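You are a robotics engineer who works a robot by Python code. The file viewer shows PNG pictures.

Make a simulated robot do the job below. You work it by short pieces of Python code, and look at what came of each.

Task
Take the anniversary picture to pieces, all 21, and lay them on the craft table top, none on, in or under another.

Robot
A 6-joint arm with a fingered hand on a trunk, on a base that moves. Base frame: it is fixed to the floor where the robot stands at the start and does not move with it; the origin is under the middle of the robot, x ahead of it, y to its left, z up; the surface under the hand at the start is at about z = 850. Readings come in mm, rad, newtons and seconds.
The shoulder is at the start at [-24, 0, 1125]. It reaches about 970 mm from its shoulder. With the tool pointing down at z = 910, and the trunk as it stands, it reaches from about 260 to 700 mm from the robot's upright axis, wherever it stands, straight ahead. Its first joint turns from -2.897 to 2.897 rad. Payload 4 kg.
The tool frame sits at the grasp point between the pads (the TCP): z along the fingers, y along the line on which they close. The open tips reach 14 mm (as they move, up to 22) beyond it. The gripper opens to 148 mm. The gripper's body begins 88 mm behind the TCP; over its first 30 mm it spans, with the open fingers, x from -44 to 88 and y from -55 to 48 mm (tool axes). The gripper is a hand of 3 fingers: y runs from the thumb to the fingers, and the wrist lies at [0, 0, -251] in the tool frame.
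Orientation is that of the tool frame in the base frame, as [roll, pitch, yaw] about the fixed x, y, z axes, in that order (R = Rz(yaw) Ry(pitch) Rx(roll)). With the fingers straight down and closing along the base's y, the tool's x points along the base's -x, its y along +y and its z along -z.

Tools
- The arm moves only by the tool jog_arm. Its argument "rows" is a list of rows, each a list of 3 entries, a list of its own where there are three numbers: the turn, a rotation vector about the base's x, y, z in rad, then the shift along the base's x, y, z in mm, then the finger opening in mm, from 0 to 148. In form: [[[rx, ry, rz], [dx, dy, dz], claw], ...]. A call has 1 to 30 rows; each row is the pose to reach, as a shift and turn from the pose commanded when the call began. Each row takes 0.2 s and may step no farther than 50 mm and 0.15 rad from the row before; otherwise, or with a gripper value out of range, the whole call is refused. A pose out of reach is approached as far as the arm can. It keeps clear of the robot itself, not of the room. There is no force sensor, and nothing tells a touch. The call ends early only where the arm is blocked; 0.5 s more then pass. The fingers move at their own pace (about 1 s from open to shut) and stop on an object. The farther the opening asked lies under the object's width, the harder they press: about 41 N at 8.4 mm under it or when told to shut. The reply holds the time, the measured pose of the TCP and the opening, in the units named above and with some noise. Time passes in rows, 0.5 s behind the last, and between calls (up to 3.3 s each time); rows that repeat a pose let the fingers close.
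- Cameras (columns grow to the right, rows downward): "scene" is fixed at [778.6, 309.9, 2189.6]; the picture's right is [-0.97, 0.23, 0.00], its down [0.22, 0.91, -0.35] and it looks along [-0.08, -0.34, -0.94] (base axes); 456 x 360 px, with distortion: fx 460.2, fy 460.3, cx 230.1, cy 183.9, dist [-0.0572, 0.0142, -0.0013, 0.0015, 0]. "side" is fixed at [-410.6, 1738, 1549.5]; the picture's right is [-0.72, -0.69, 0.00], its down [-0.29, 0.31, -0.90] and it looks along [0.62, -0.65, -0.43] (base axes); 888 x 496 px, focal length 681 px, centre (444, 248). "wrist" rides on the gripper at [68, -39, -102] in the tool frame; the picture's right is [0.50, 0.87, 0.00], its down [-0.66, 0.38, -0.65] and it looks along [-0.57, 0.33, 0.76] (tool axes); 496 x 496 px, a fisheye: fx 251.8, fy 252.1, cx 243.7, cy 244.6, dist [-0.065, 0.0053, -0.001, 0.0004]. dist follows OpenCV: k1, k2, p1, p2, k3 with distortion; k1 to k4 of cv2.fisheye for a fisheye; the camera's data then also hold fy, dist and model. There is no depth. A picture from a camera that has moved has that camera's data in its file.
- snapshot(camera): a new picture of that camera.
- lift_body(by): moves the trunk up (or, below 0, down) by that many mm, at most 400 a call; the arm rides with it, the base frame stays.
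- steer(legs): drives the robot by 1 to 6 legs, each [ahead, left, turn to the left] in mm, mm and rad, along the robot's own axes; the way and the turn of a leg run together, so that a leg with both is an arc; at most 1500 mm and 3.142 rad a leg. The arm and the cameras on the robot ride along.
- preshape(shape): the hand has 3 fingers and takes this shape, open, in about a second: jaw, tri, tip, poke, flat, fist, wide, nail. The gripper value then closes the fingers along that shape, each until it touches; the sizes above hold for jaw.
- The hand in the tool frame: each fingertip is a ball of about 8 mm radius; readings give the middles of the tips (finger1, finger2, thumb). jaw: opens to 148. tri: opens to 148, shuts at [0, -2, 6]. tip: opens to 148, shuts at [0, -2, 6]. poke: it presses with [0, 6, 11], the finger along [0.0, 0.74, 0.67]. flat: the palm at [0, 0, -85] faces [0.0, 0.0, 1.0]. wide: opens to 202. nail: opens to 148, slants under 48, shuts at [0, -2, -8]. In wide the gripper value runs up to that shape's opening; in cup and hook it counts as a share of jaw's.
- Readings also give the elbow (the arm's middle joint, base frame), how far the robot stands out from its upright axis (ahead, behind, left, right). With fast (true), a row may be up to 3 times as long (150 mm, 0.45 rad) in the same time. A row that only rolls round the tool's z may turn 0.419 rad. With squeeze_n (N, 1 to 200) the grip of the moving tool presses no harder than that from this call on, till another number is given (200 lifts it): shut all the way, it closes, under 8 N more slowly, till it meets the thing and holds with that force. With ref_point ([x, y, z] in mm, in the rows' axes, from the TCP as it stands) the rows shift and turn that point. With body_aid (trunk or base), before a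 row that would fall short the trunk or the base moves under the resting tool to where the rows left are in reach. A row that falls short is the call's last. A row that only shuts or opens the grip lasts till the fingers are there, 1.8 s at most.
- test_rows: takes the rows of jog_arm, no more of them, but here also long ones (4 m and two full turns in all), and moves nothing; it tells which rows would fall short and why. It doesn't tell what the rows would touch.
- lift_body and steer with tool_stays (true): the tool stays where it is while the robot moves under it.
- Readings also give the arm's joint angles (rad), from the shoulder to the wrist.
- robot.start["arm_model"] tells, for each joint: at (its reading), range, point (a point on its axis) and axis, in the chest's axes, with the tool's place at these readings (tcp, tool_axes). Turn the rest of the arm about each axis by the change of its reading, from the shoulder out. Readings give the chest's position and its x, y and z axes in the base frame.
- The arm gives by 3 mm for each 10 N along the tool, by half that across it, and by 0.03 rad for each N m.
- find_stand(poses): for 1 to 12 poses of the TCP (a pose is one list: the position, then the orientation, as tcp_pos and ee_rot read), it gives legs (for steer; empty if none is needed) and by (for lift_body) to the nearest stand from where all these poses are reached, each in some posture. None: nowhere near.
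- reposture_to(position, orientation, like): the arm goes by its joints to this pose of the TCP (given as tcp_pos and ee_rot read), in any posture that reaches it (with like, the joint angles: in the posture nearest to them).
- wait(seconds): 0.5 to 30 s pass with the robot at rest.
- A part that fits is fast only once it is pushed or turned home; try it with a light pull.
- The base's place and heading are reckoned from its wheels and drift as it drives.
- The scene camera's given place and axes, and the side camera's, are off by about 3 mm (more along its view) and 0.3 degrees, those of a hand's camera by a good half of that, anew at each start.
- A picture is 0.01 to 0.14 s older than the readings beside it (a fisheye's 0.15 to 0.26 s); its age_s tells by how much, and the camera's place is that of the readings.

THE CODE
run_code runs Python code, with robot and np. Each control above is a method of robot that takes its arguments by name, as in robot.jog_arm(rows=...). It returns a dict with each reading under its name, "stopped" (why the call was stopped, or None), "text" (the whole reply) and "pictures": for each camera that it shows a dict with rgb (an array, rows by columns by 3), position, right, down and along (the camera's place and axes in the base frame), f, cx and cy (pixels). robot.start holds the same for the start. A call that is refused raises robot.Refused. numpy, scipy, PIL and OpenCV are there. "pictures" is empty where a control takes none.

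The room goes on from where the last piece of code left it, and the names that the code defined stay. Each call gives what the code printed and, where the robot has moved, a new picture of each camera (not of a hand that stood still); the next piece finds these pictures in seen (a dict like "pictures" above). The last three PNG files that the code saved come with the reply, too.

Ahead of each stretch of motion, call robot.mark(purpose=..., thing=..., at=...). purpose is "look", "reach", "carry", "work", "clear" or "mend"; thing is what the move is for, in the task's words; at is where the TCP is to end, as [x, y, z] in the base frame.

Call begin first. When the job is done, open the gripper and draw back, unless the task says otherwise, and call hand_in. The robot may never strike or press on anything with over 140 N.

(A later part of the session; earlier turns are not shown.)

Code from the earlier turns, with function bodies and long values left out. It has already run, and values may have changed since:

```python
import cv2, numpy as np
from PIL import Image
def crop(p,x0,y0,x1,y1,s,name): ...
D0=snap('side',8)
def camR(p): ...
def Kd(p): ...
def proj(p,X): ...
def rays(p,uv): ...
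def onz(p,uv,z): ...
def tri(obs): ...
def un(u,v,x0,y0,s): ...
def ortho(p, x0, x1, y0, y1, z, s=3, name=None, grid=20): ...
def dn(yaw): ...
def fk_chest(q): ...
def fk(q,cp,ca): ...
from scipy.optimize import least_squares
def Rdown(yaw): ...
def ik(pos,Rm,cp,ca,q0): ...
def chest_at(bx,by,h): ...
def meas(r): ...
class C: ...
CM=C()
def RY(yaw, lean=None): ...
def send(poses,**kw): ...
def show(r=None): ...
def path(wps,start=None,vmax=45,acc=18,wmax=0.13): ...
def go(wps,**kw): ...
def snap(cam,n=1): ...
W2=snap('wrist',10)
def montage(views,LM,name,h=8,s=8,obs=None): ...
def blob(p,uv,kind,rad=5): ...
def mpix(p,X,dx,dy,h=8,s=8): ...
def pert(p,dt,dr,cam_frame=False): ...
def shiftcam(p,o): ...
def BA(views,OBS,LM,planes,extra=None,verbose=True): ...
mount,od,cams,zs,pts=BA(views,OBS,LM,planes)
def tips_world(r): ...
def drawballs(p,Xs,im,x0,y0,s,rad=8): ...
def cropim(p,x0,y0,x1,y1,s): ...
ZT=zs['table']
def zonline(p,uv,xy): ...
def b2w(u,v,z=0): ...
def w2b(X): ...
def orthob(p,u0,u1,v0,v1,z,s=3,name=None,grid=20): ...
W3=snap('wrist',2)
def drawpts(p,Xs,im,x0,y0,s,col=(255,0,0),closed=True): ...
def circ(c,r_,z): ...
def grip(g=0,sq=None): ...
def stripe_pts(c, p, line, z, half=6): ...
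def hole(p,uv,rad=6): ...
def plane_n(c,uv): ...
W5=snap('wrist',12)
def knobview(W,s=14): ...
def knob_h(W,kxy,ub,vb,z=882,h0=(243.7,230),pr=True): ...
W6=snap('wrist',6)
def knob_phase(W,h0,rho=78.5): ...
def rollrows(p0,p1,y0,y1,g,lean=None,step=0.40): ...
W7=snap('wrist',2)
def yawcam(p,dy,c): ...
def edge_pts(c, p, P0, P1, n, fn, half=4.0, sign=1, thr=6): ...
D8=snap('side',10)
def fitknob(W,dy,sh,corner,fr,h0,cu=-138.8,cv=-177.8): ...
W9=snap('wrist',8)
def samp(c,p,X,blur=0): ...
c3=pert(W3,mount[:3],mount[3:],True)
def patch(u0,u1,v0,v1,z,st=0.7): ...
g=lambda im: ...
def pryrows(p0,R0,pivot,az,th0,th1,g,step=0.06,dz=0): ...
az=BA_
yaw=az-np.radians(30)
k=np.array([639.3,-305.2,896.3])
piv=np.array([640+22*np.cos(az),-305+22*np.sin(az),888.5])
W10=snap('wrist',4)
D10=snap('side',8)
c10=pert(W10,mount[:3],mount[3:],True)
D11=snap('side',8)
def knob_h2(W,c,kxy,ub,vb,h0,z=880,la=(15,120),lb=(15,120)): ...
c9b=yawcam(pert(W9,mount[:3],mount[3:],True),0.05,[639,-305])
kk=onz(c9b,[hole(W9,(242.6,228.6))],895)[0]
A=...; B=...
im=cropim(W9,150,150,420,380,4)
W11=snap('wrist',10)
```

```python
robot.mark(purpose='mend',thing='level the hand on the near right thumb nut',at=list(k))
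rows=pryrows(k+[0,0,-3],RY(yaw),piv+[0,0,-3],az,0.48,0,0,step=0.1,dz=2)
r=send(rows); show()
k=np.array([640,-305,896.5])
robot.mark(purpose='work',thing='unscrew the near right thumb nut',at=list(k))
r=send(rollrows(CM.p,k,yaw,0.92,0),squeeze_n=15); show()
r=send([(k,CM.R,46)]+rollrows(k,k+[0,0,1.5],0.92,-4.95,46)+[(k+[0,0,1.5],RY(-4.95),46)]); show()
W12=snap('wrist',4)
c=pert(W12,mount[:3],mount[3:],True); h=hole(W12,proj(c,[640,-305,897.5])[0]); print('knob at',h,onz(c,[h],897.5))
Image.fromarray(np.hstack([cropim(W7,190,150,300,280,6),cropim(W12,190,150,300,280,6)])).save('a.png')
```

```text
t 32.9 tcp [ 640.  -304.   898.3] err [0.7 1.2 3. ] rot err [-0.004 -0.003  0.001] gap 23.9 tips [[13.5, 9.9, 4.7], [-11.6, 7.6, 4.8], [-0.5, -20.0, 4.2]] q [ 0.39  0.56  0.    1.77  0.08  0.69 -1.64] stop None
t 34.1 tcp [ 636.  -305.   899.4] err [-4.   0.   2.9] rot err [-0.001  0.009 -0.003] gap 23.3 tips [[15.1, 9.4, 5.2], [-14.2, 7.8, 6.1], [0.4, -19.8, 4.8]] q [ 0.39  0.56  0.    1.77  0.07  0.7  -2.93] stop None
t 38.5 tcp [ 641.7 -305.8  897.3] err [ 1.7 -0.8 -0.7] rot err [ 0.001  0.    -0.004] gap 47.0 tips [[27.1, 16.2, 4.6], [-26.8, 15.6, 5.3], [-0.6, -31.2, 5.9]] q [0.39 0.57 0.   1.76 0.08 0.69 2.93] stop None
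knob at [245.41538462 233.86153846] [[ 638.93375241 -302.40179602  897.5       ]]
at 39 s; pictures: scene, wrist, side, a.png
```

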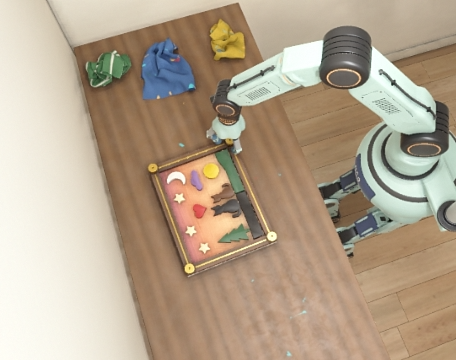

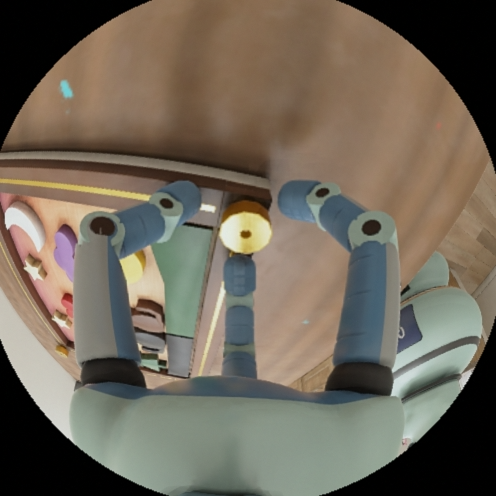

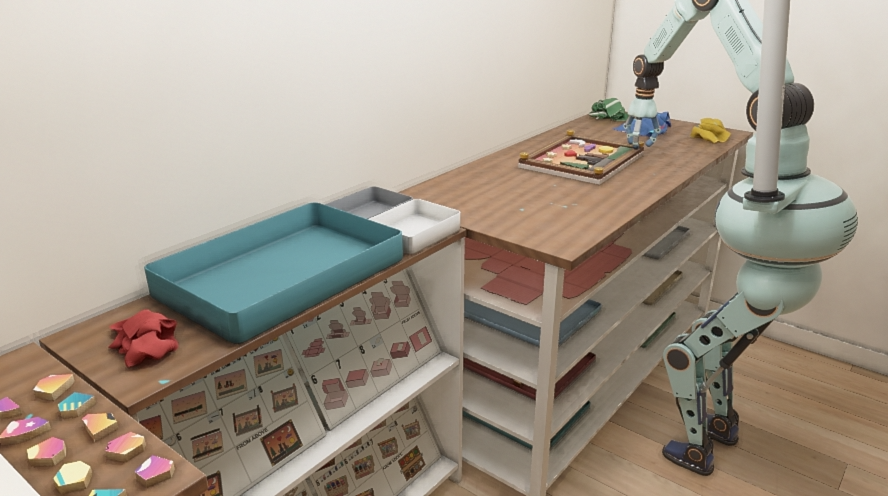

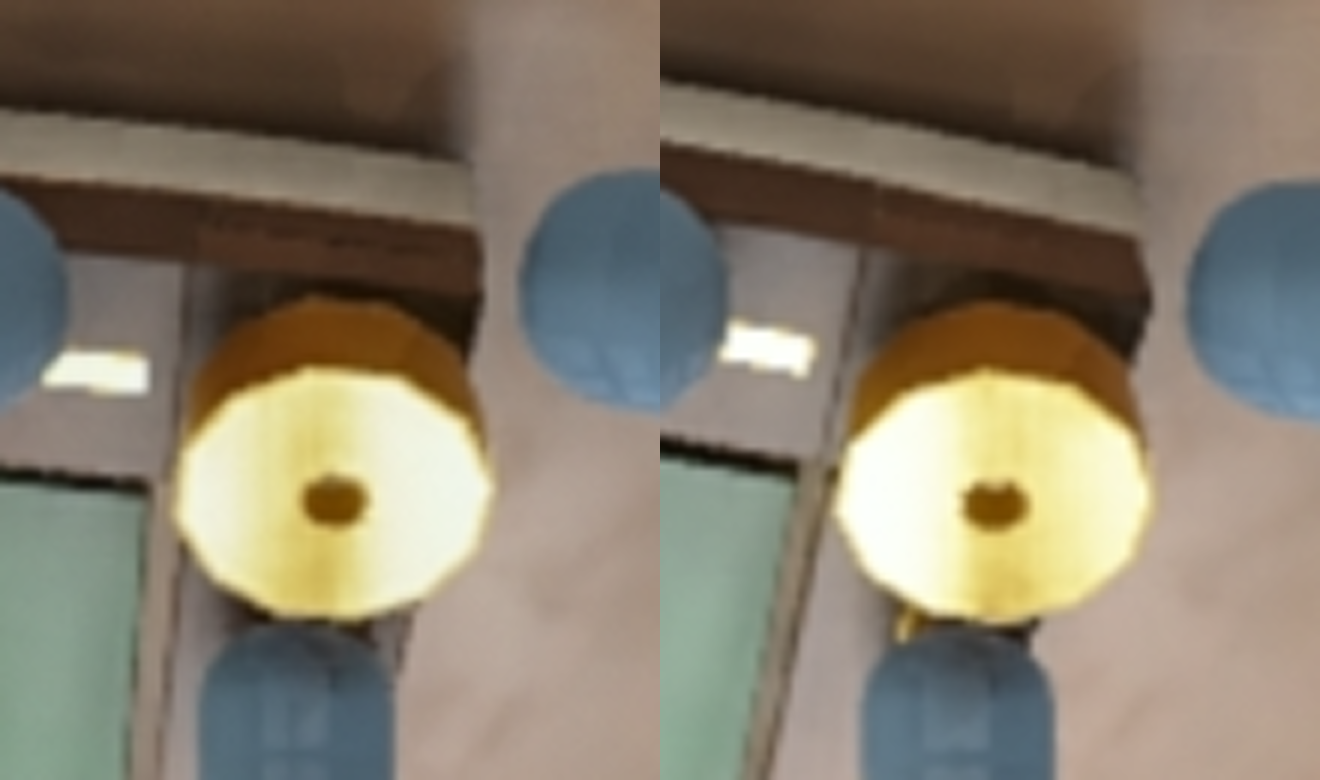

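```python
W12=snap('wrist',10); D12=snap('side',10); S12=snap('scene',8)
def best_h(W,h0,zk,la=(15,200)):
    best=None
    for dy in np.arange(-0.05,0.16,0.01):
        c=yawcam(pert(W,mount[:3],mount[3:],True),dy,[639,-305]); kk=onz(c,[hole(W,h0)],zk)[0]; c['position']=c['position']-np.r_[kk[:2]-pts['kNR'][:2],0]
        A=stripe_pts(c,W,[(-126.6+t,-165.4) for t in np.arange(15,200,4)],880); B=stripe_pts(c,W,[(-126.6,-165.4+t) for t in np.arange(15,200,4)],880)
        if len(A)<3 or len(B)<3: continue
        e=np.abs(w2b(onz(c,A,880))[:,1]+165.4).mean()
        if best is None or e<best[0]: best=(e,dy,c)
    print('dy',best[1].round(2),end=' '); return best[2],knob_h2(W,best[2],pts['kNR'],-126.6,-165.4,h0,la=la,lb=la)
_,(A7,B7)=best_h(W7,(245.3,232.8),895.5)
_,(A,B)=best_h(W12,(245.4,233.9),897)
im=cropim(W12,0,130,330,390,4)
for q in list(A)+list(B): cv2.circle(im,tuple(int(a) for a in (q-[0,130]+.5)*4),1,(255,0,0),-1)
Image.fromarray(im).save('a.png')
Image.fromarray(np.hstack([cropim(W,int(h[0])-10,int(h[1])-10,int(h[0])+11,int(h[1])+11,13) for W,h in [(W3,(244.6,226.4)),(W5,(243.7,230)),(W7,(245.3,232.8)),(W9,(242.6,228.6)),(W12,(245.4,233.9))]])).save('b.png')
Image.fromarray(np.vstack([cropim(D0,615,130,665,160,18),cropim(D12,615,130,665,160,18)])).save('c.png')
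```

```text
Traceback (most recent call last):
  File "code35", line 12, in <module>
    _,(A7,B7)=best_h(W7,(245.3,232.8),895.5)
              ~~~~~~^^^^^^^^^^^^^^^^^^^^^^^^
  File "code35", line 11, in best_h
    print('dy',best[1].round(2),end=' '); return best[2],knob_h2(W,best[2],pts['kNR'],-126.6,-165.4,h0,la=la,lb=la)
               ~~~~^^^
TypeError: 'NoneType' object is not subscriptable
at 39 s; pictures: none, as the robot has not moved
```

```python
def stripe_pts(c,p,line,z,half=6):
    im=p['rgb'].astype(np.float32); f=im[...,1]; fb=im[...,0]-im[...,2]
    out=[]
    line=np.array(line,float); t=line[-1]-line[0]; t/=np.linalg.norm(t); n=np.array([-t[1],t[0]])
    for q in line:
        s=np.linspace(-half,half,61); uv=proj(c,b2w(q[0]+s*n[0],q[1]+s*n[1],z)).astype(np.float32)
        g=cv2.remap(f,uv[:,0][None],uv[:,1][None],cv2.INTER_LINEAR)[0]; gb=cv2.remap(fb,uv[:,0][None],uv[:,1][None],cv2.INTER_LINEAR)[0]
        if gb.min()<4 or g.max()-max(g[0],g[-1])<40 or abs(g[0]-g[-1])>20: continue
        w=np.clip(g-(g.max()+max(g[0],g[-1]))/2,0,None); out.append((uv*w[:,None]).sum(0)/w.sum())
    return np.array(out)
for W,h0,z in [(W3,(244.6,226.4),895),(W7,(245.3,232.8),895.5),(W9,(242.6,228.6),896),(W12,(245.4,233.9),897)]:
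    try: _,(A,B)=best_h(W,h0,z)
    except Exception as e: print('fail',e)
im=cropim(W12,0,130,330,390,4)
for q in list(A)+list(B): cv2.circle(im,tuple(int(a) for a in (q-[0,130]+.5)*4),1,(255,0,0),-1)
Image.fromarray(im).save('a.png')
Image.fromarray(np.hstack([cropim(W,int(h[0])-10,int(h[1])-10,int(h[0])+11,int(h[1])+11,13) for W,h in [(W3,(244.6,226.4)),(W5,(243.7,230)),(W7,(245.3,232.8)),(W9,(242.6,228.6)),(W12,(245.4,233.9))]])).save('b.png')
Image.fromarray(np.vstack([cropim(D0,615,130,665,160,18),cropim(D12,615,130,665,160,18)])).save('c.png')
```

```text
dy 0.0 94 45 [244.61 226.42] rho 78.1 above bar 15.51 azimuth diff 0.02
dy 0.02 57 14 [245.18 233.21] rho 80.9 above bar 16.09 azimuth diff 1.47
dy 0.06 82 52 [242.59 228.6 ] rho 79.3 above bar 17.28 azimuth diff 0.93
dy 0.09 92 71 [245.4  234.04] rho 82.0 above bar 18.2 azimuth diff 0.82
at 39 s; pictures: a.png, b.png, c.png
```

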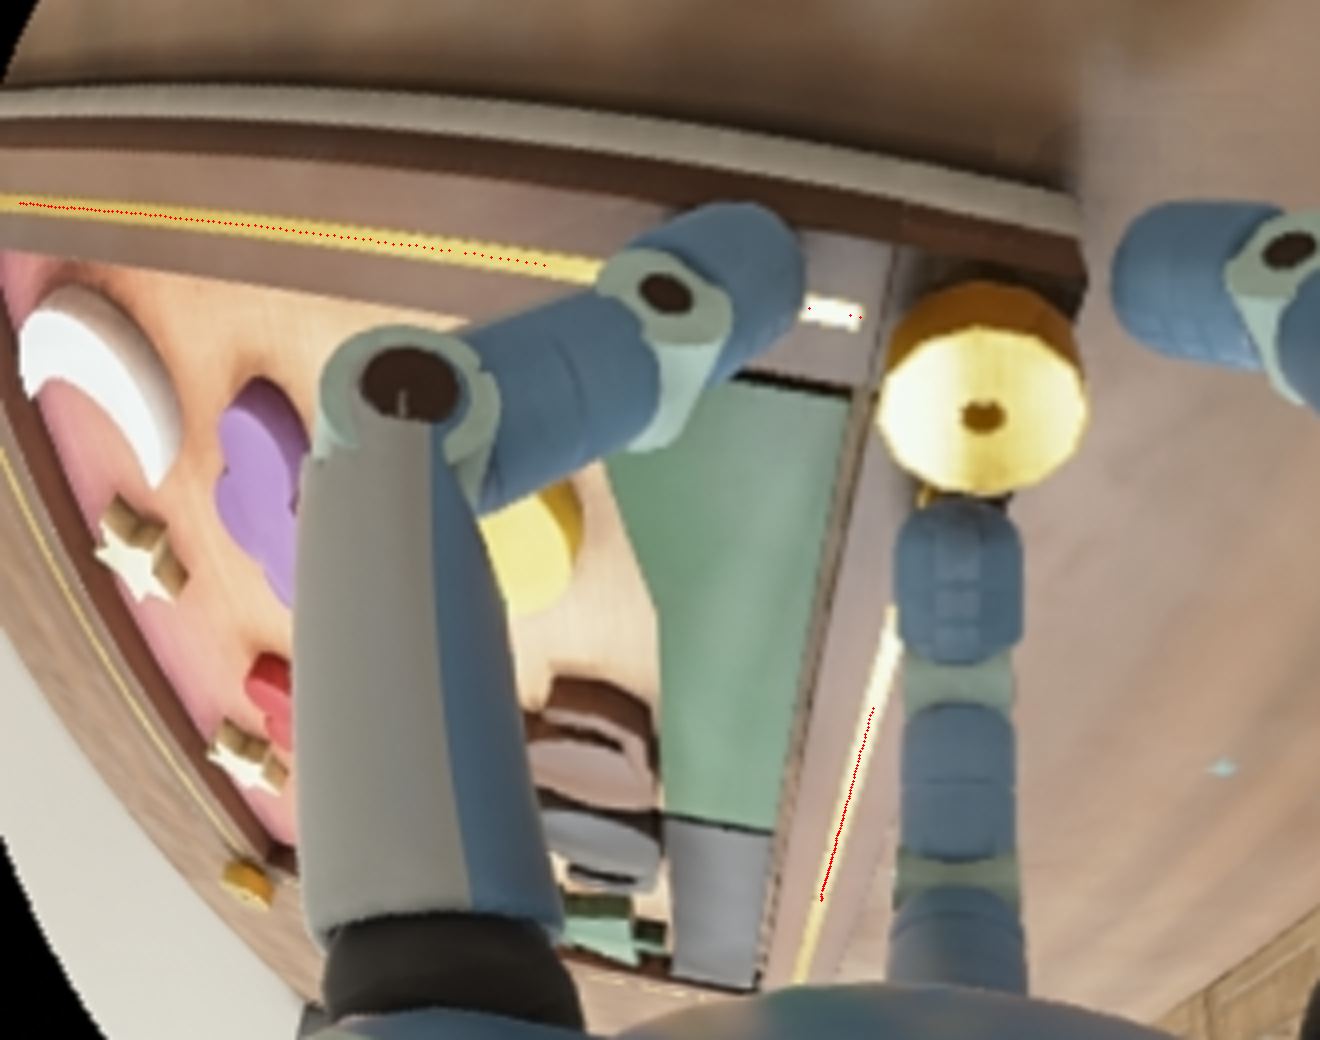

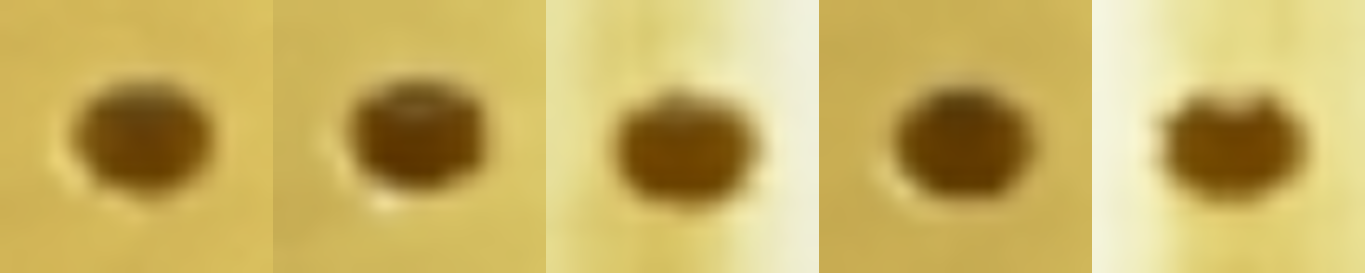

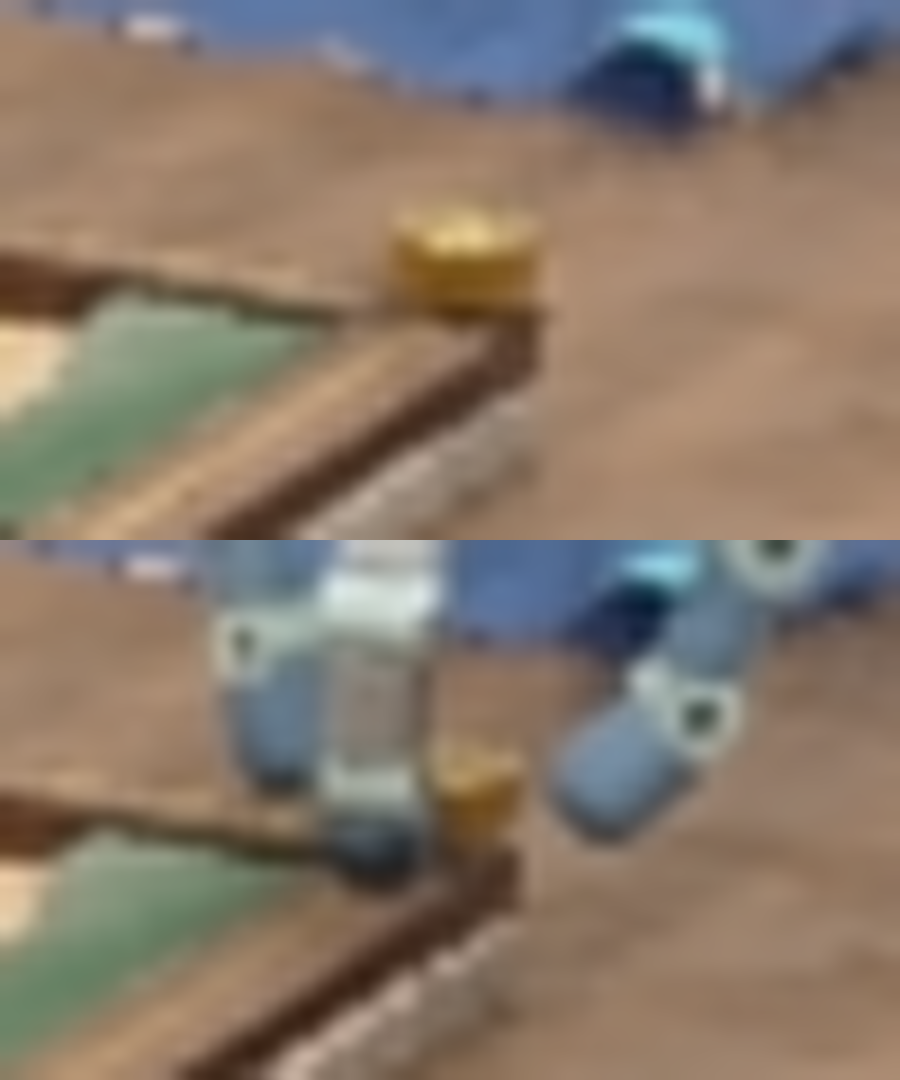

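```python
Y0,Y1=-4.95,0.92
def turn(k,rise=1.35,pull=0,sq=15,lean=None,y0=None,y1=None):
    y0=Y0 if y0 is None else y0; y1=Y1 if y1 is None else y1
    k=np.array(k,float); rows=[]
    if np.linalg.norm(k-CM.p)>0.5: rows.append((k,RY(y0,lean),CM.g))
    rows+=[(k,RY(y0,lean),0)]+rollrows(k,k+[0,0,rise],y0,y1,0,lean)
    if pull: rows+=[(k+[0,0,rise+pull],RY(y1,lean),0)]
    return send(rows,squeeze_n=sq)
def rewind(k,lean=None,y0=None,y1=None,g=44):
    y0=Y0 if y0 is None else y0; y1=Y1 if y1 is None else y1
    k=np.array(k,float); rows=[]
    if np.linalg.norm(k-CM.p)>0.5: rows.append((k,RY(y1,lean),CM.g))
    return send(rows+[(k,RY(y1,lean),g)]+rollrows(k,k,y1,y0,g,lean))
def look_nut(zk,h0=(244,230)):
    W=snap('wrist',3)
    best=None
    for dy in np.arange(-0.16,0.1,0.015):
        c=yawcam(pert(W,mount[:3],mount[3:],True),dy,CM.p); kk=onz(c,[hole(W,h0)],zk)[0]; c['position']=c['position']-np.r_[kk[:2]-pts['kNR'][:2],0]
        A=stripe_pts(c,W,[(-126.6+t,-165.4) for t in np.arange(15,220,4)],880); B=stripe_pts(c,W,[(-126.6,-165.4+t) for t in np.arange(15,220,4)],880)
        if len(A)<3 or len(B)<3: continue
        e=np.abs(w2b(onz(c,B,880))[:,0]+126.6).mean()
        if best is None or e<best[0]: best=(e,dy,c)
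    if best: print('dy',best[1].round(2),end=' '); knob_h2(W,best[2],pts['kNR'],-126.6,-165.4,h0,la=(15,220),lb=(15,200))
    return W
k=np.array([637.7,-303.5,899])
r=turn(k,pull=3.5); show()
W13=look_nut(900)
Image.fromarray(np.hstack([cropim(W6,180,150,310,280,5),cropim(W13,180,150,310,280,5)])).save('a.png')
```

```text
t 43.6 tcp [ 639.1 -302.8  899.8] err [ 1.4  0.7 -4.1] rot err [0.001 0.004 0.001] gap 22.1 tips [[18.8, 9.8, 6.7], [-14.5, 7.7, 5.4], [-0.1, -17.5, 4.0]] q [ 0.39  0.56  0.    1.77  0.08  0.7  -2.94] stop None
dy 0.0 55 93 [242.72 227.46] rho 77.0 above bar 17.85 azimuth diff 1.06
at 44 s; pictures: scene, wrist, side, a.png
```

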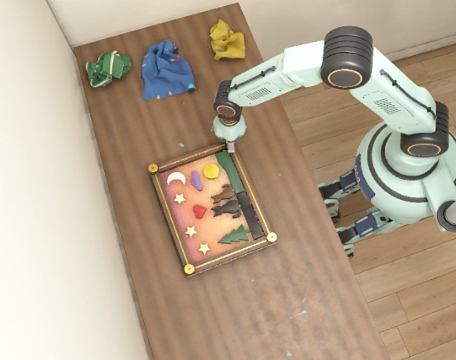

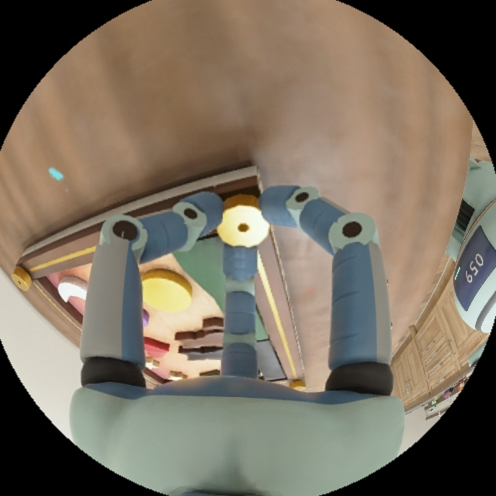

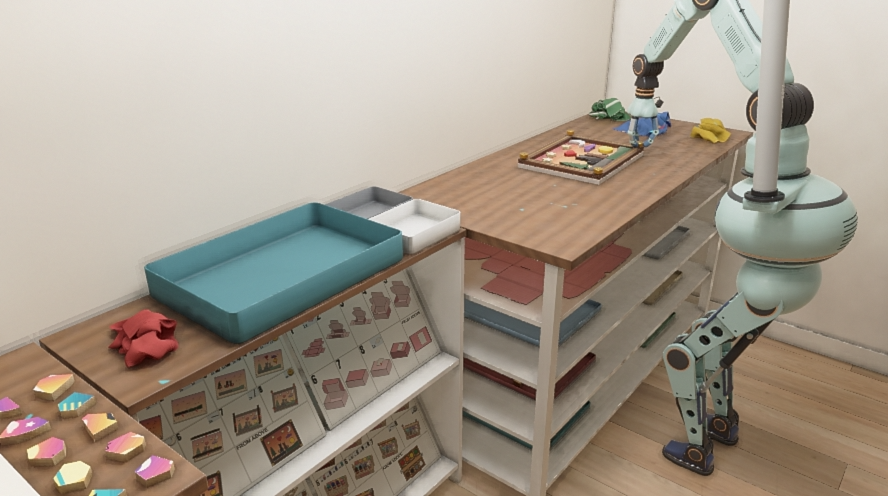

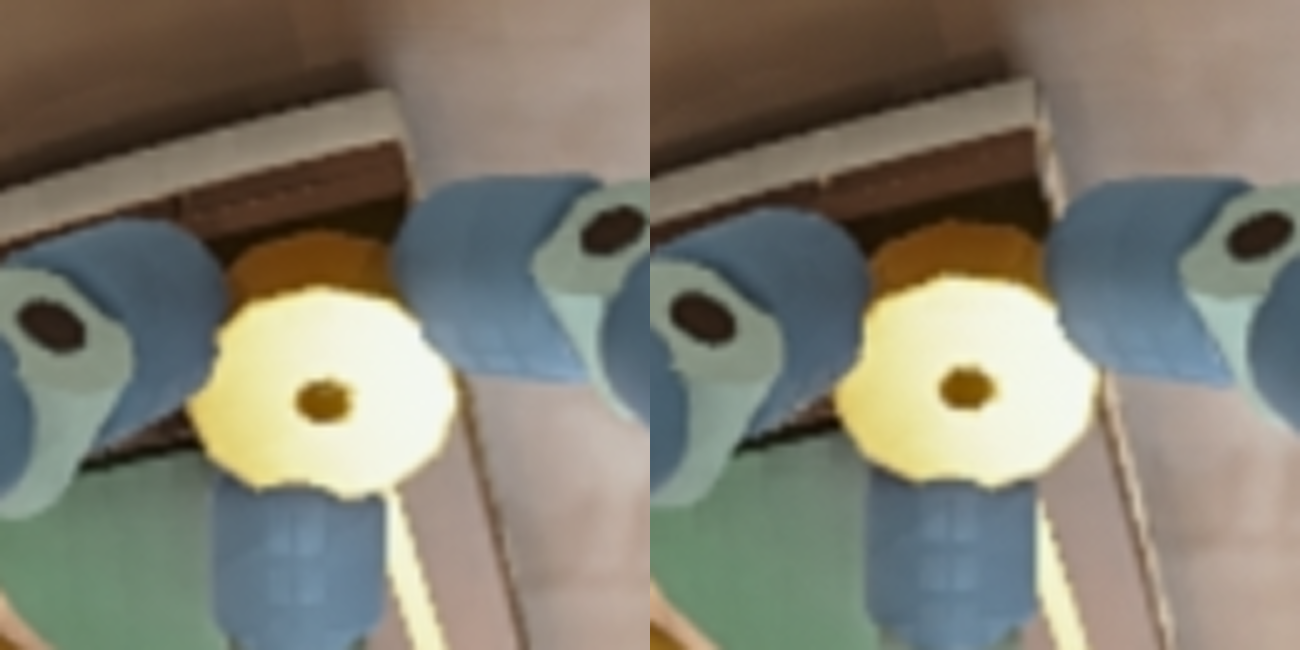

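```python
W13=snap('wrist',10)
def fingermask(W):
    im=cv2.GaussianBlur(W['rgb'].astype(np.float32),(0,0),1)
    m=((im[...,2]>im[...,0]+8)|((im[...,1]>im[...,0]+3)&(im[...,2]>im[...,0]-12)&(im.mean(2)>110))).astype(np.uint8)
    poly=np.array([[70,400],[85,250],[98,215],[130,208],[200,190],[228,196],[228,232],[180,252],[140,268],[148,400]])
    cv2.fillPoly(m,[poly],1); cv2.fillPoly(m,[np.array([[260,185],[315,183],[380,215],[400,400],[325,400],[328,250],[260,230]])],1)
    cv2.fillPoly(m,[np.array([[220,245],[262,245],[260,400],[220,400]])],1); m[372:]=1
    return cv2.dilate(m,np.ones((7,7),np.uint8))>0
def align(Wa,ca,Wb,cb,extra=None,verbose=True):
    yy,xx=np.mgrid[0:496,0:496]; uv=np.c_[xx.ravel(),yy.ravel()].astype(float)
    ok=~(fingermask(Wa)|fingermask(Wb)).ravel()&(np.hypot(uv[:,0]-244,uv[:,1]-245)<255)
    uv=uv[ok]; d=rays(ca,uv); uv=uv[d[:,2]<-0.1]
    X=onz(ca,uv,875); b=w2b(X)
    m=(b[:,0]>-106)&(b[:,0]<105)&(b[:,1]>-143)&(b[:,1]<145)
    Xs=[X[m]]
    X=onz(ca,uv,853); b=w2b(X); m=(np.abs(b[:,1]+178)<3)&(b[:,0]>-140)&(b[:,0]<120); Xs.append(X[m])
    X=onz(ca,uv,896); b=w2b(X); m=(np.hypot(b[:,0]-126.6,b[:,1]+165.4)<25); Xs.append(X[m])
    Xs=np.vstack(Xs)
    def hp(W,s):
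        im=W['rgb'].astype(np.float32); return {'rgb':cv2.GaussianBlur(im,(0,0),s)-cv2.GaussianBlur(im,(0,0),s*4)}
    for bl in (2,1,0.7):
        A_,B_=hp(Wa,bl),hp(Wb,bl); ref=samp(ca,A_,Xs)
        sc_=np.array([1,1,1,.005,.005,.005])
        def f(x): x=(x-10)*sc_; return (samp(pert(cb,x[:3],x[3:]),B_,Xs)-ref).ravel()
        s=least_squares(f,np.full(6,10.),diff_step=0.005,loss='soft_l1',f_scale=2); x=(s.x-10)*sc_; cb=pert(cb,x[:3],x[3:])
        if verbose: print(len(Xs),x.round(4),np.sqrt(np.mean(s.fun**2)).round(2))
    return cb,Xs
c6=pert(W6,mount[:3],mount[3:],True); kk=onz(c6,[hole(W6,(244,230))],899)[0]; c6['position']=c6['position']-np.r_[kk[:2]-pts['kNR'][:2],3]
c13=pert(W13,mount[:3],mount[3:],True); c13['position']=c6['position'].copy()
c13,Xs=align(W6,c6,W13,c13)
for W,c,h0 in [(W6,c6,(244,230)),(W13,c13,(242.7,227.5))]:
    print(zonline(c,[hole(W,h0)],pts['kNR'][:2]),w2b(onz(c,[hole(W,h0)],896)[0]).round(2),c['position'])
a=orthob(c6,-150,-60,-195,-100,896,7,grid=10); b=orthob(c13,-150,-60,-195,-100,896,7,grid=10)
Image.fromarray(np.hstack([a,b])).save('a.png')
im=cropim(W13,0,130,400,400,3)
for q in proj(c13,Xs[::9]): cv2.circle(im,tuple(int(a) for a in (q-[0,130]+.5)*3),0,(255,0,0),-1)
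Image.fromarray(im).save('b.png')
```

```text
8618 [-2.2980e-01  6.2060e-01  3.4273e+00 -7.0000e-04  8.0000e-04  1.5000e-03] 3.14
8618 [ 0.2639 -0.2007 -0.0017  0.0006  0.0007  0.001 ] 3.02
8618 [ 0.0043 -0.0376 -0.0055  0.0001  0.      0.0001] 2.94
(np.float64(896.0), np.float64(0.0)) [-126.57 -165.34] [ 627.89362888 -386.77271218  996.82811953]
(np.float64(897.5), np.float64(0.0)) [-126.24 -164.26] [ 627.93212448 -386.39038873 1000.24814734]
at 44 s; pictures: a.png, b.png
```

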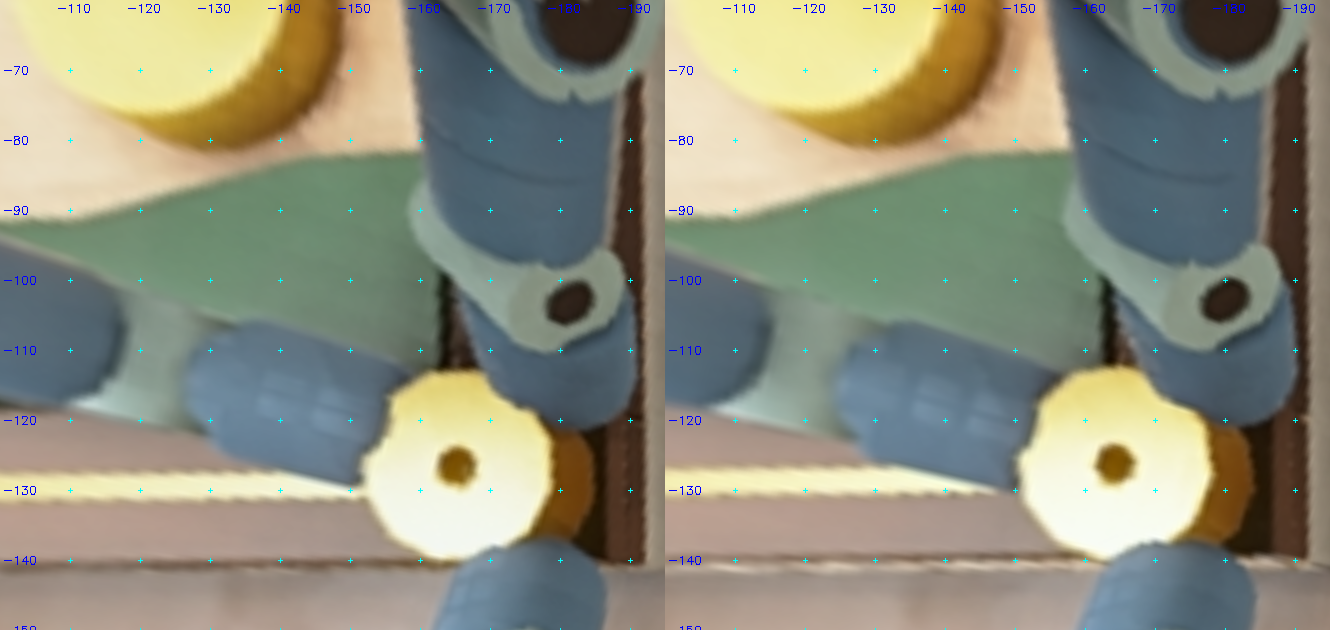

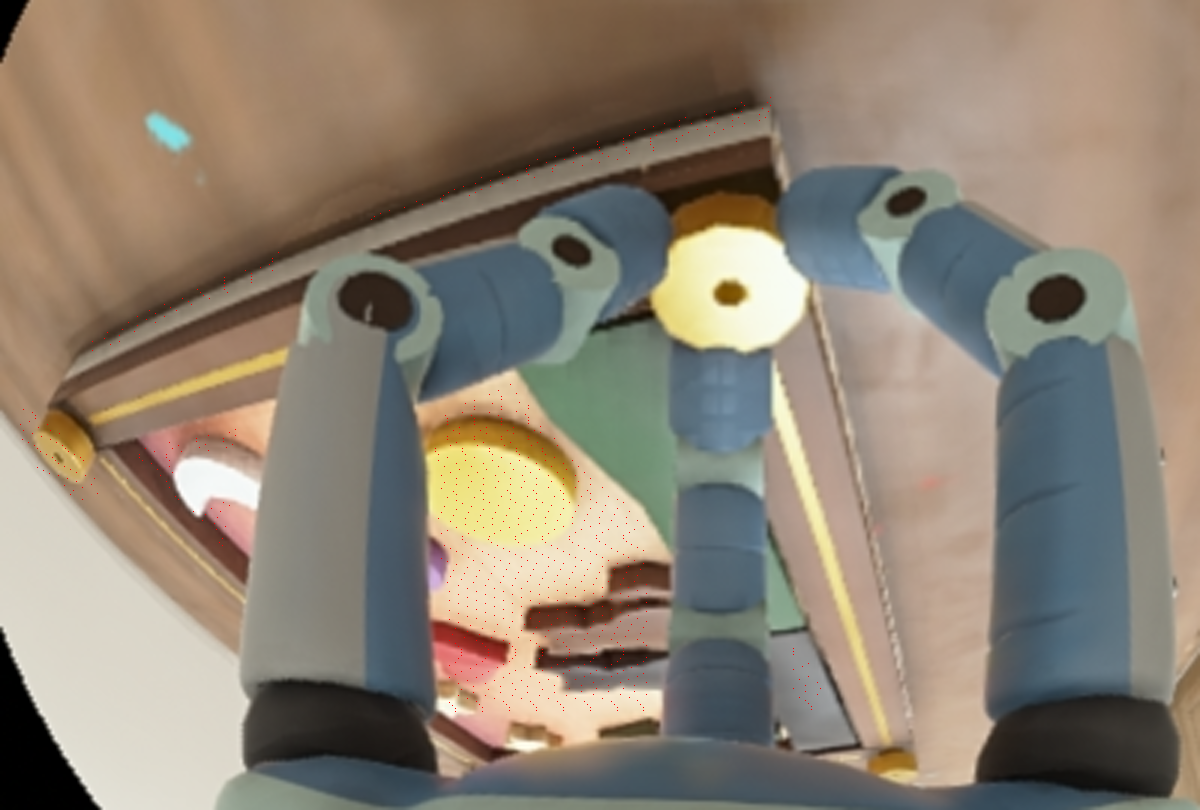

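```python
def nut_rise(W):
    c=pert(W,mount[:3],mount[3:],True); kk=onz(c,[hole(W,(243.5,228.5))],W['position'][2]-102.5)[0]
    c['position']=c['position']-np.r_[kk[:2]-pts['kNR'][:2],0]; c['position'][2]=1000.2+RISE[-1]-1.5+0.75
    c,_=align(W6,c6,W,c,verbose=False)
    z=zonline(c,[hole(W,(243.5,228.5))],pts['kNR'][:2]); RISE.append(z[0]-896+0.1); return z
RISE=[1.6]; NT=2.22; kz=899.0
def cycle():
    global NT,kz
    kz+=0.75; k=np.array([637.9,-303.2,kz])
    r=rewind(k); e0=meas(r)[0]-CM.p
    r=turn(k,rise=0.75,pull=3.5); NT+=0.934; e=meas(r)[0]-CM.p
    W=snap('wrist',3)
    print('turns',round(NT,2),'free err',e0.round(1),'pull err',e.round(1),'gap',r['finger_gap'],'nut z',nut_rise(W),r['stopped'])
    return r,e,W
for i in range(3):
    r,e,W=cycle()
    if e[2]>-2.3 or r['stopped']: break
Image.fromarray(np.hstack([cropim(W13,180,150,310,280,5),cropim(W,180,150,310,280,5)])).save('a.png')
D=snap('side',8); Image.fromarray(np.vstack([cropim(D8,615,130,665,160,18),cropim(D,615,130,665,160,18)])).save('c.png')
```

```text
turns 3.15 free err [ 1.2 -0.4 -1. ] pull err [-0.2 -1.7 -3.4] gap 22.4 nut z (np.float64(898.2), np.float64(0.1)) None
turns 4.09 free err [ 0.9  0.5 -0.9] pull err [ 0.9 -0.1 -1. ] gap 21.2 nut z (np.float64(902.1), np.float64(1.4)) None
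at 63 s; pictures: scene, wrist, side, a.png, c.png
```

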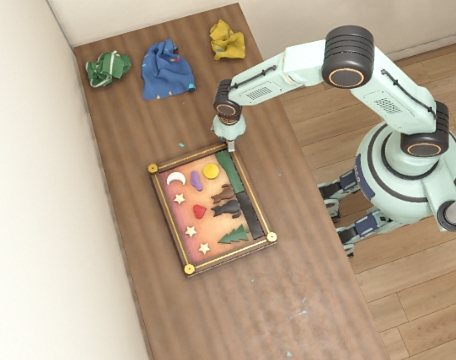

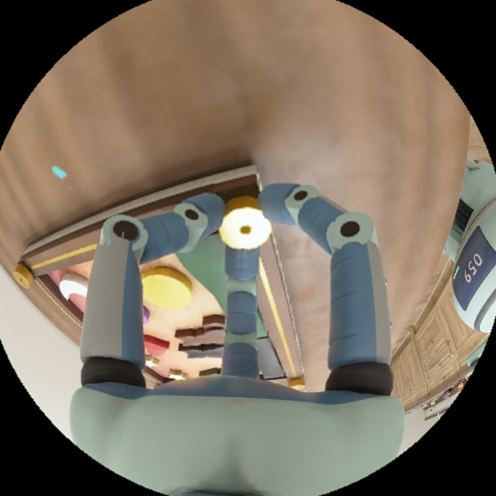

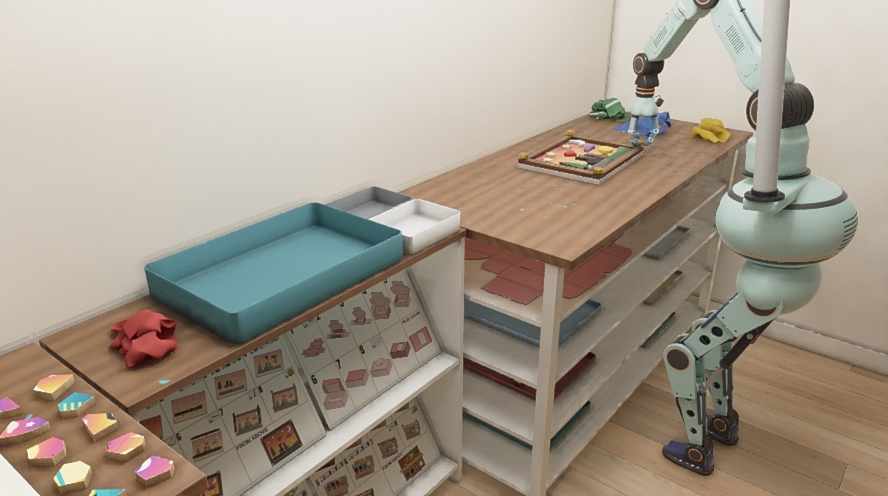

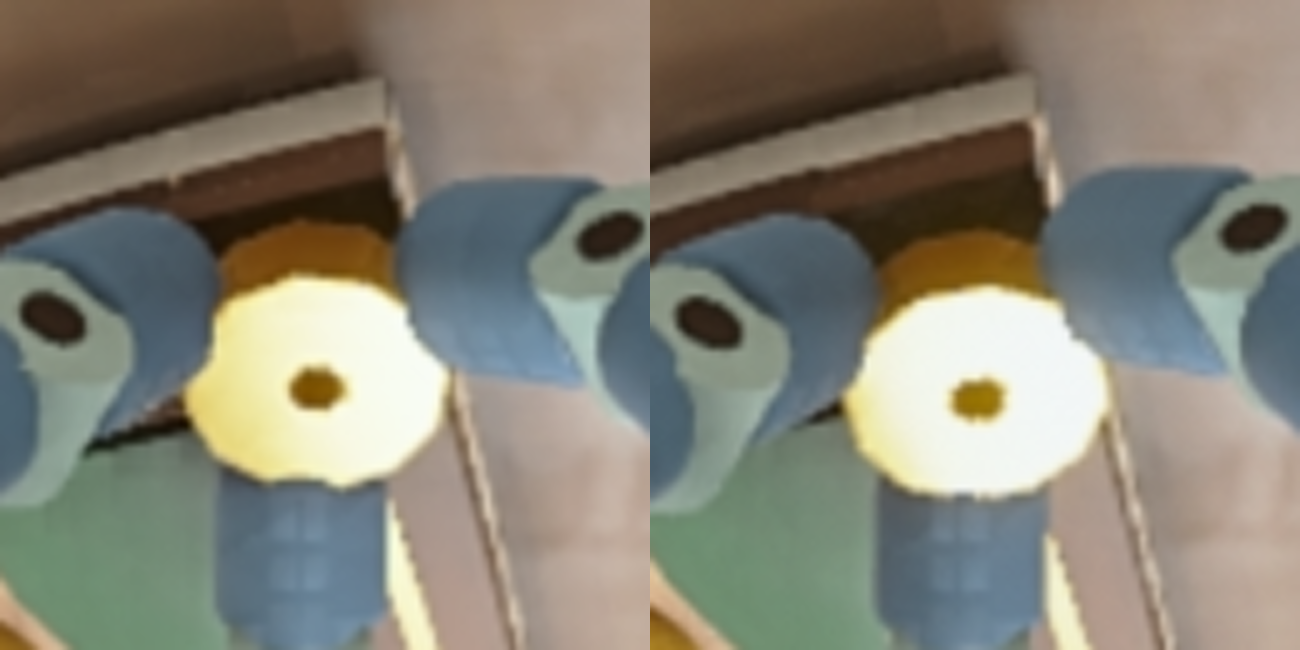

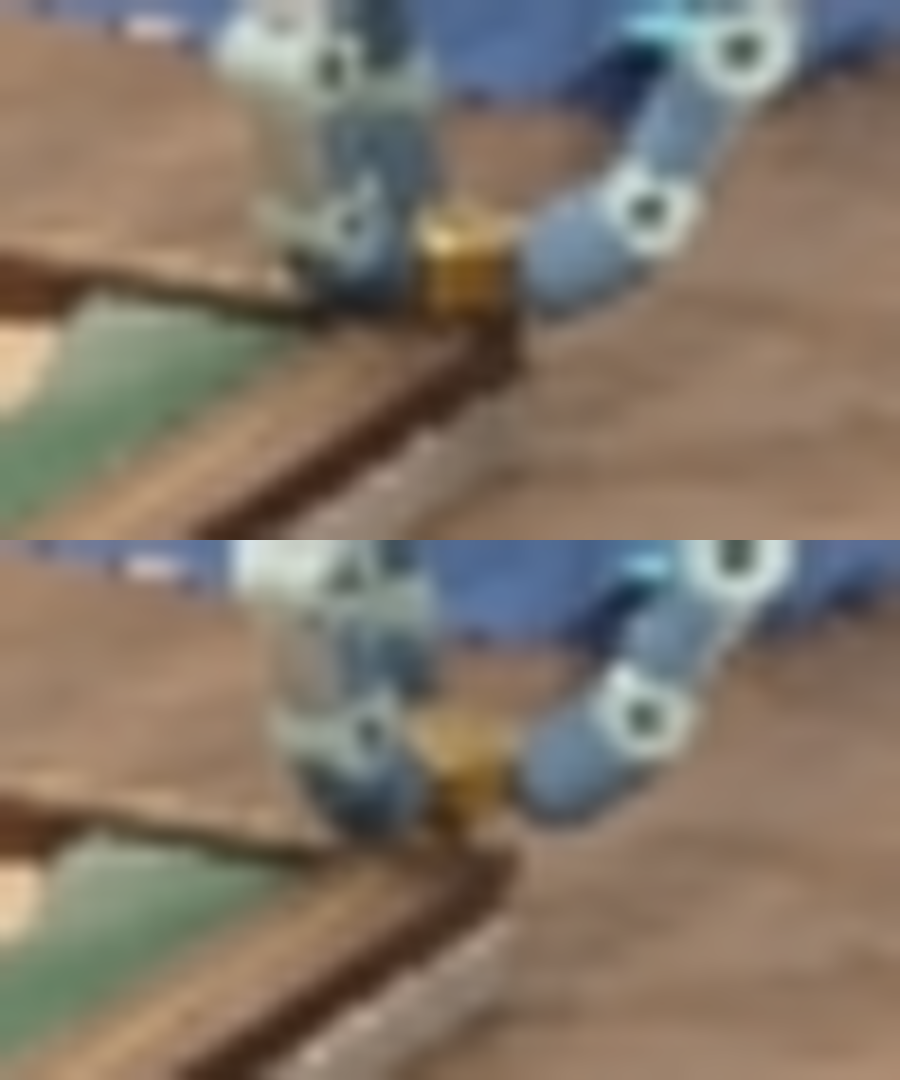

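```python
CM.yaw=0.92
def path2(wps,vmax=45,acc=16,wmax=0.36):
    """like path, but orientation = yaw (any size) and lean (rotation vector)"""
    Pp=[CM.p.copy()]+[np.array(w['p'],float) for w in wps]
    ys=[CM.yaw]; ls=[np.array(getattr(CM,'lean',np.zeros(3)),float)]; gs=[CM.g]
    for w in wps: ys.append(w.get('yaw',ys[-1])); ls.append(np.array(w.get('lean',ls[-1]),float)); gs.append(w.get('g',gs[-1]))
    n=len(wps); L=[max(np.linalg.norm(Pp[i+1]-Pp[i]),1e-6) for i in range(n)]
    us=np.concatenate([np.linspace(i,i+1,200,endpoint=False) for i in range(n)]+[[n]]); kn=np.arange(n+1)
    def lin(u):
        i=min(int(u),n-1); return Pp[i]+(Pp[i+1]-Pp[i])*(u-i)
    pts_=np.array([lin(u) for u in us])
    for i in range(1,n):
        b=wps[i-1].get('b',0)
        if b>0:
            fa=min(wps[i-1].get('ba',b)/L[i-1],0.5 if i>1 and wps[i-2].get('b',0)>0 else 1.0); fb=min(wps[i-1].get('bb',b)/L[i],0.5 if wps[i].get('b',0)>0 and i<n-1 else 1.0)
            A=lin(i-fa); Bp=lin(min(i+fb,n))
            for k,u in enumerate(us):
                if i-fa<=u<=i+fb:
                    t=0.5*(u-(i-fa))/fa if u<=i else 0.5+0.5*(u-i)/fb
                    pts_[k]=(1-t)**2*A+2*t*(1-t)*Pp[i]+t*t*Bp
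    yy=np.interp(us,kn,ys); ll=np.array([np.interp(us,kn,[l[j] for l in ls]) for j in range(3)]).T
    ds=np.linalg.norm(np.diff(pts_,axis=0),axis=1); dy=np.abs(np.diff(yy)); dl=np.linalg.norm(np.diff(ll,axis=0),axis=1)
    leaning=np.array([np.linalg.norm(ls[min(int(u),n-1)+1]-ls[min(int(u),n-1)])>1e-6 for u in us[:-1]])
    wm=np.where(leaning,0.135,wmax if not leaning.any() else min(wmax,0.135))
    de=np.maximum(np.maximum(ds,np.hypot(dy,dl)*vmax/wm),1e-6)
    v=np.array([wps[min(int(u),n-1)].get('v',vmax) for u in us],float); v[0]=min(v[0],6); v[-1]=min(v[-1],4)
    for k in range(1,len(v)): v[k]=min(v[k],np.sqrt(v[k-1]**2+2*acc*de[k-1]))
    for k in range(len(v)-2,-1,-1): v[k]=min(v[k],np.sqrt(v[k+1]**2+2*acc*de[k]))
    T=np.r_[0,np.cumsum(de/(0.5*(v[1:]+v[:-1])))]
    N=max(1,int(np.ceil(T[-1]-1e-6))); out=[]
    for t in np.linspace(0,T[-1],N+1)[1:]:
        u=min(np.interp(t,T,us),n); y=float(np.interp(u,kn,ys)); l=np.array([np.interp(u,kn,[a[j] for a in ls]) for j in range(3)])
        out.append((np.array([np.interp(t,T,pts_[:,j]) for j in range(3)]),RY(y,l),float(np.interp(u,kn,gs)),y,l))
    return out
def run(ps,**kw):
    for i in range(0,len(ps),30):
        ch=ps[i:i+30]; r=send([a[:3] for a in ch],**kw); CM.yaw,CM.lean=ch[-1][3],ch[-1][4]
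        if r['stopped']: break
    return r
def hold(ps,g,n=1):
    a=ps[-1]; return ps+[(a[0],a[1],g,a[3],a[4])]*n
def go2(wps,then=None,pre=None,wmax=0.36,**kw):
    ps=path2(wps,wmax=wmax)
    if then is not None: ps=hold(ps,then)
    return run(ps,**kw)
CM.lean=np.zeros(3)
robot.mark(purpose='carry',thing='near right thumb nut',at=[549,-427,866.5])
p=CM.p.copy()
wps=[dict(p=p+[0,0,12],v=8),dict(p=[p[0],p[1],935],b=18,v=30),dict(p=[549,-427,915],yaw=-1.6,b=30),dict(p=[549,-427,878],v=25),dict(p=[549,-427,866.5],v=6)]
ps=path2(wps); print(len(ps))
r=run(ps); show()
W14=snap('wrist',2); D=snap('side',8)
Image.fromarray(cropim(W14,170,150,320,300,6)).save('a.png')
Image.fromarray(cropim(D,615,120,705,170,12)).save('c.png')
```

```text
14
Traceback (most recent call last):
  File "code40", line 52, in <module>
    r=run(ps); show()
  File "code40", line 38, in run
    ch=ps[i:i+30]; r=send([a[:3] for a in ch],**kw); CM.yaw,CM.lean=ch[-1][3],ch[-1][4]
                     ~~~~^^^^^^^^^^^^^^^^^^^^^^^^^^
  File "code9", line 15, in send
    r=robot.jog_arm(rows=rows,**kw)
Refused: row 4 steps farther than a row can; nothing moved
at 63 s; pictures: scene, wrist, side
```

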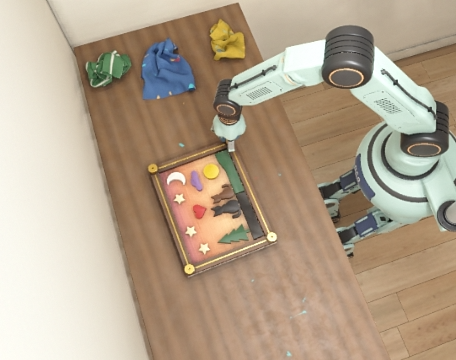

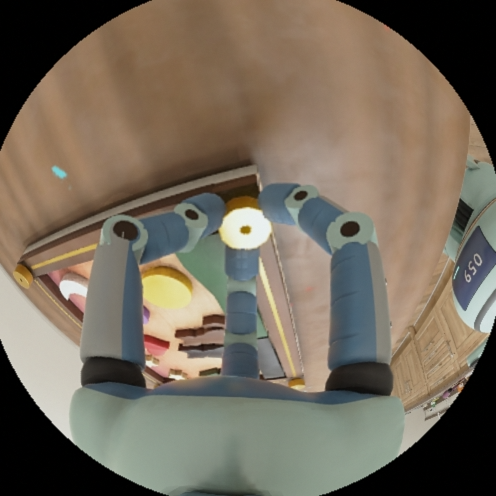

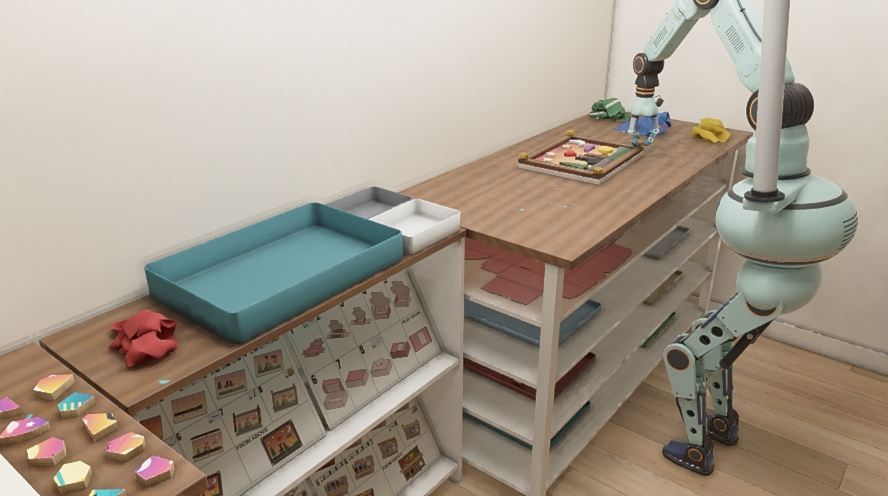

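```python
import functools
_path2=path2
def path2(wps,vmax=45,acc=16,wmax=0.14): return _path2(wps,vmax,acc,min(wmax,0.14))
robot.mark(purpose='carry',thing='near right thumb nut',at=[549,-427,866.5])
p=CM.p.copy()
wps=[dict(p=p+[0,0,12],v=8),dict(p=[p[0],p[1],935],b=18,v=30),dict(p=[549,-427,915],yaw=0.2,b=30),dict(p=[549,-427,878],v=25,yaw=0),dict(p=[549,-427,866.5],v=6)]
ps=path2(wps); print(len(ps))
r=run(ps); show()
W14=snap('wrist',2); D=snap('side',8)
Image.fromarray(cropim(W14,170,150,320,300,6)).save('a.png')
Image.fromarray(cropim(D,615,120,705,170,12)).save('c.png')
```

```text
14
t 66.2 tcp [ 549.5 -428.3  866.4] err [ 0.5 -1.3 -0.1] rot err [0.003 0.002 0.002] gap 21.1 tips [[17.5, 10.7, 5.7], [-14.8, 9.1, 6.1], [-0.1, -15.3, 4.5]] q [ 0.69  0.62  0.    1.83  0.15  0.6  -2.38] stop None
at 66 s; pictures: scene, wrist, side, a.png, c.png
```

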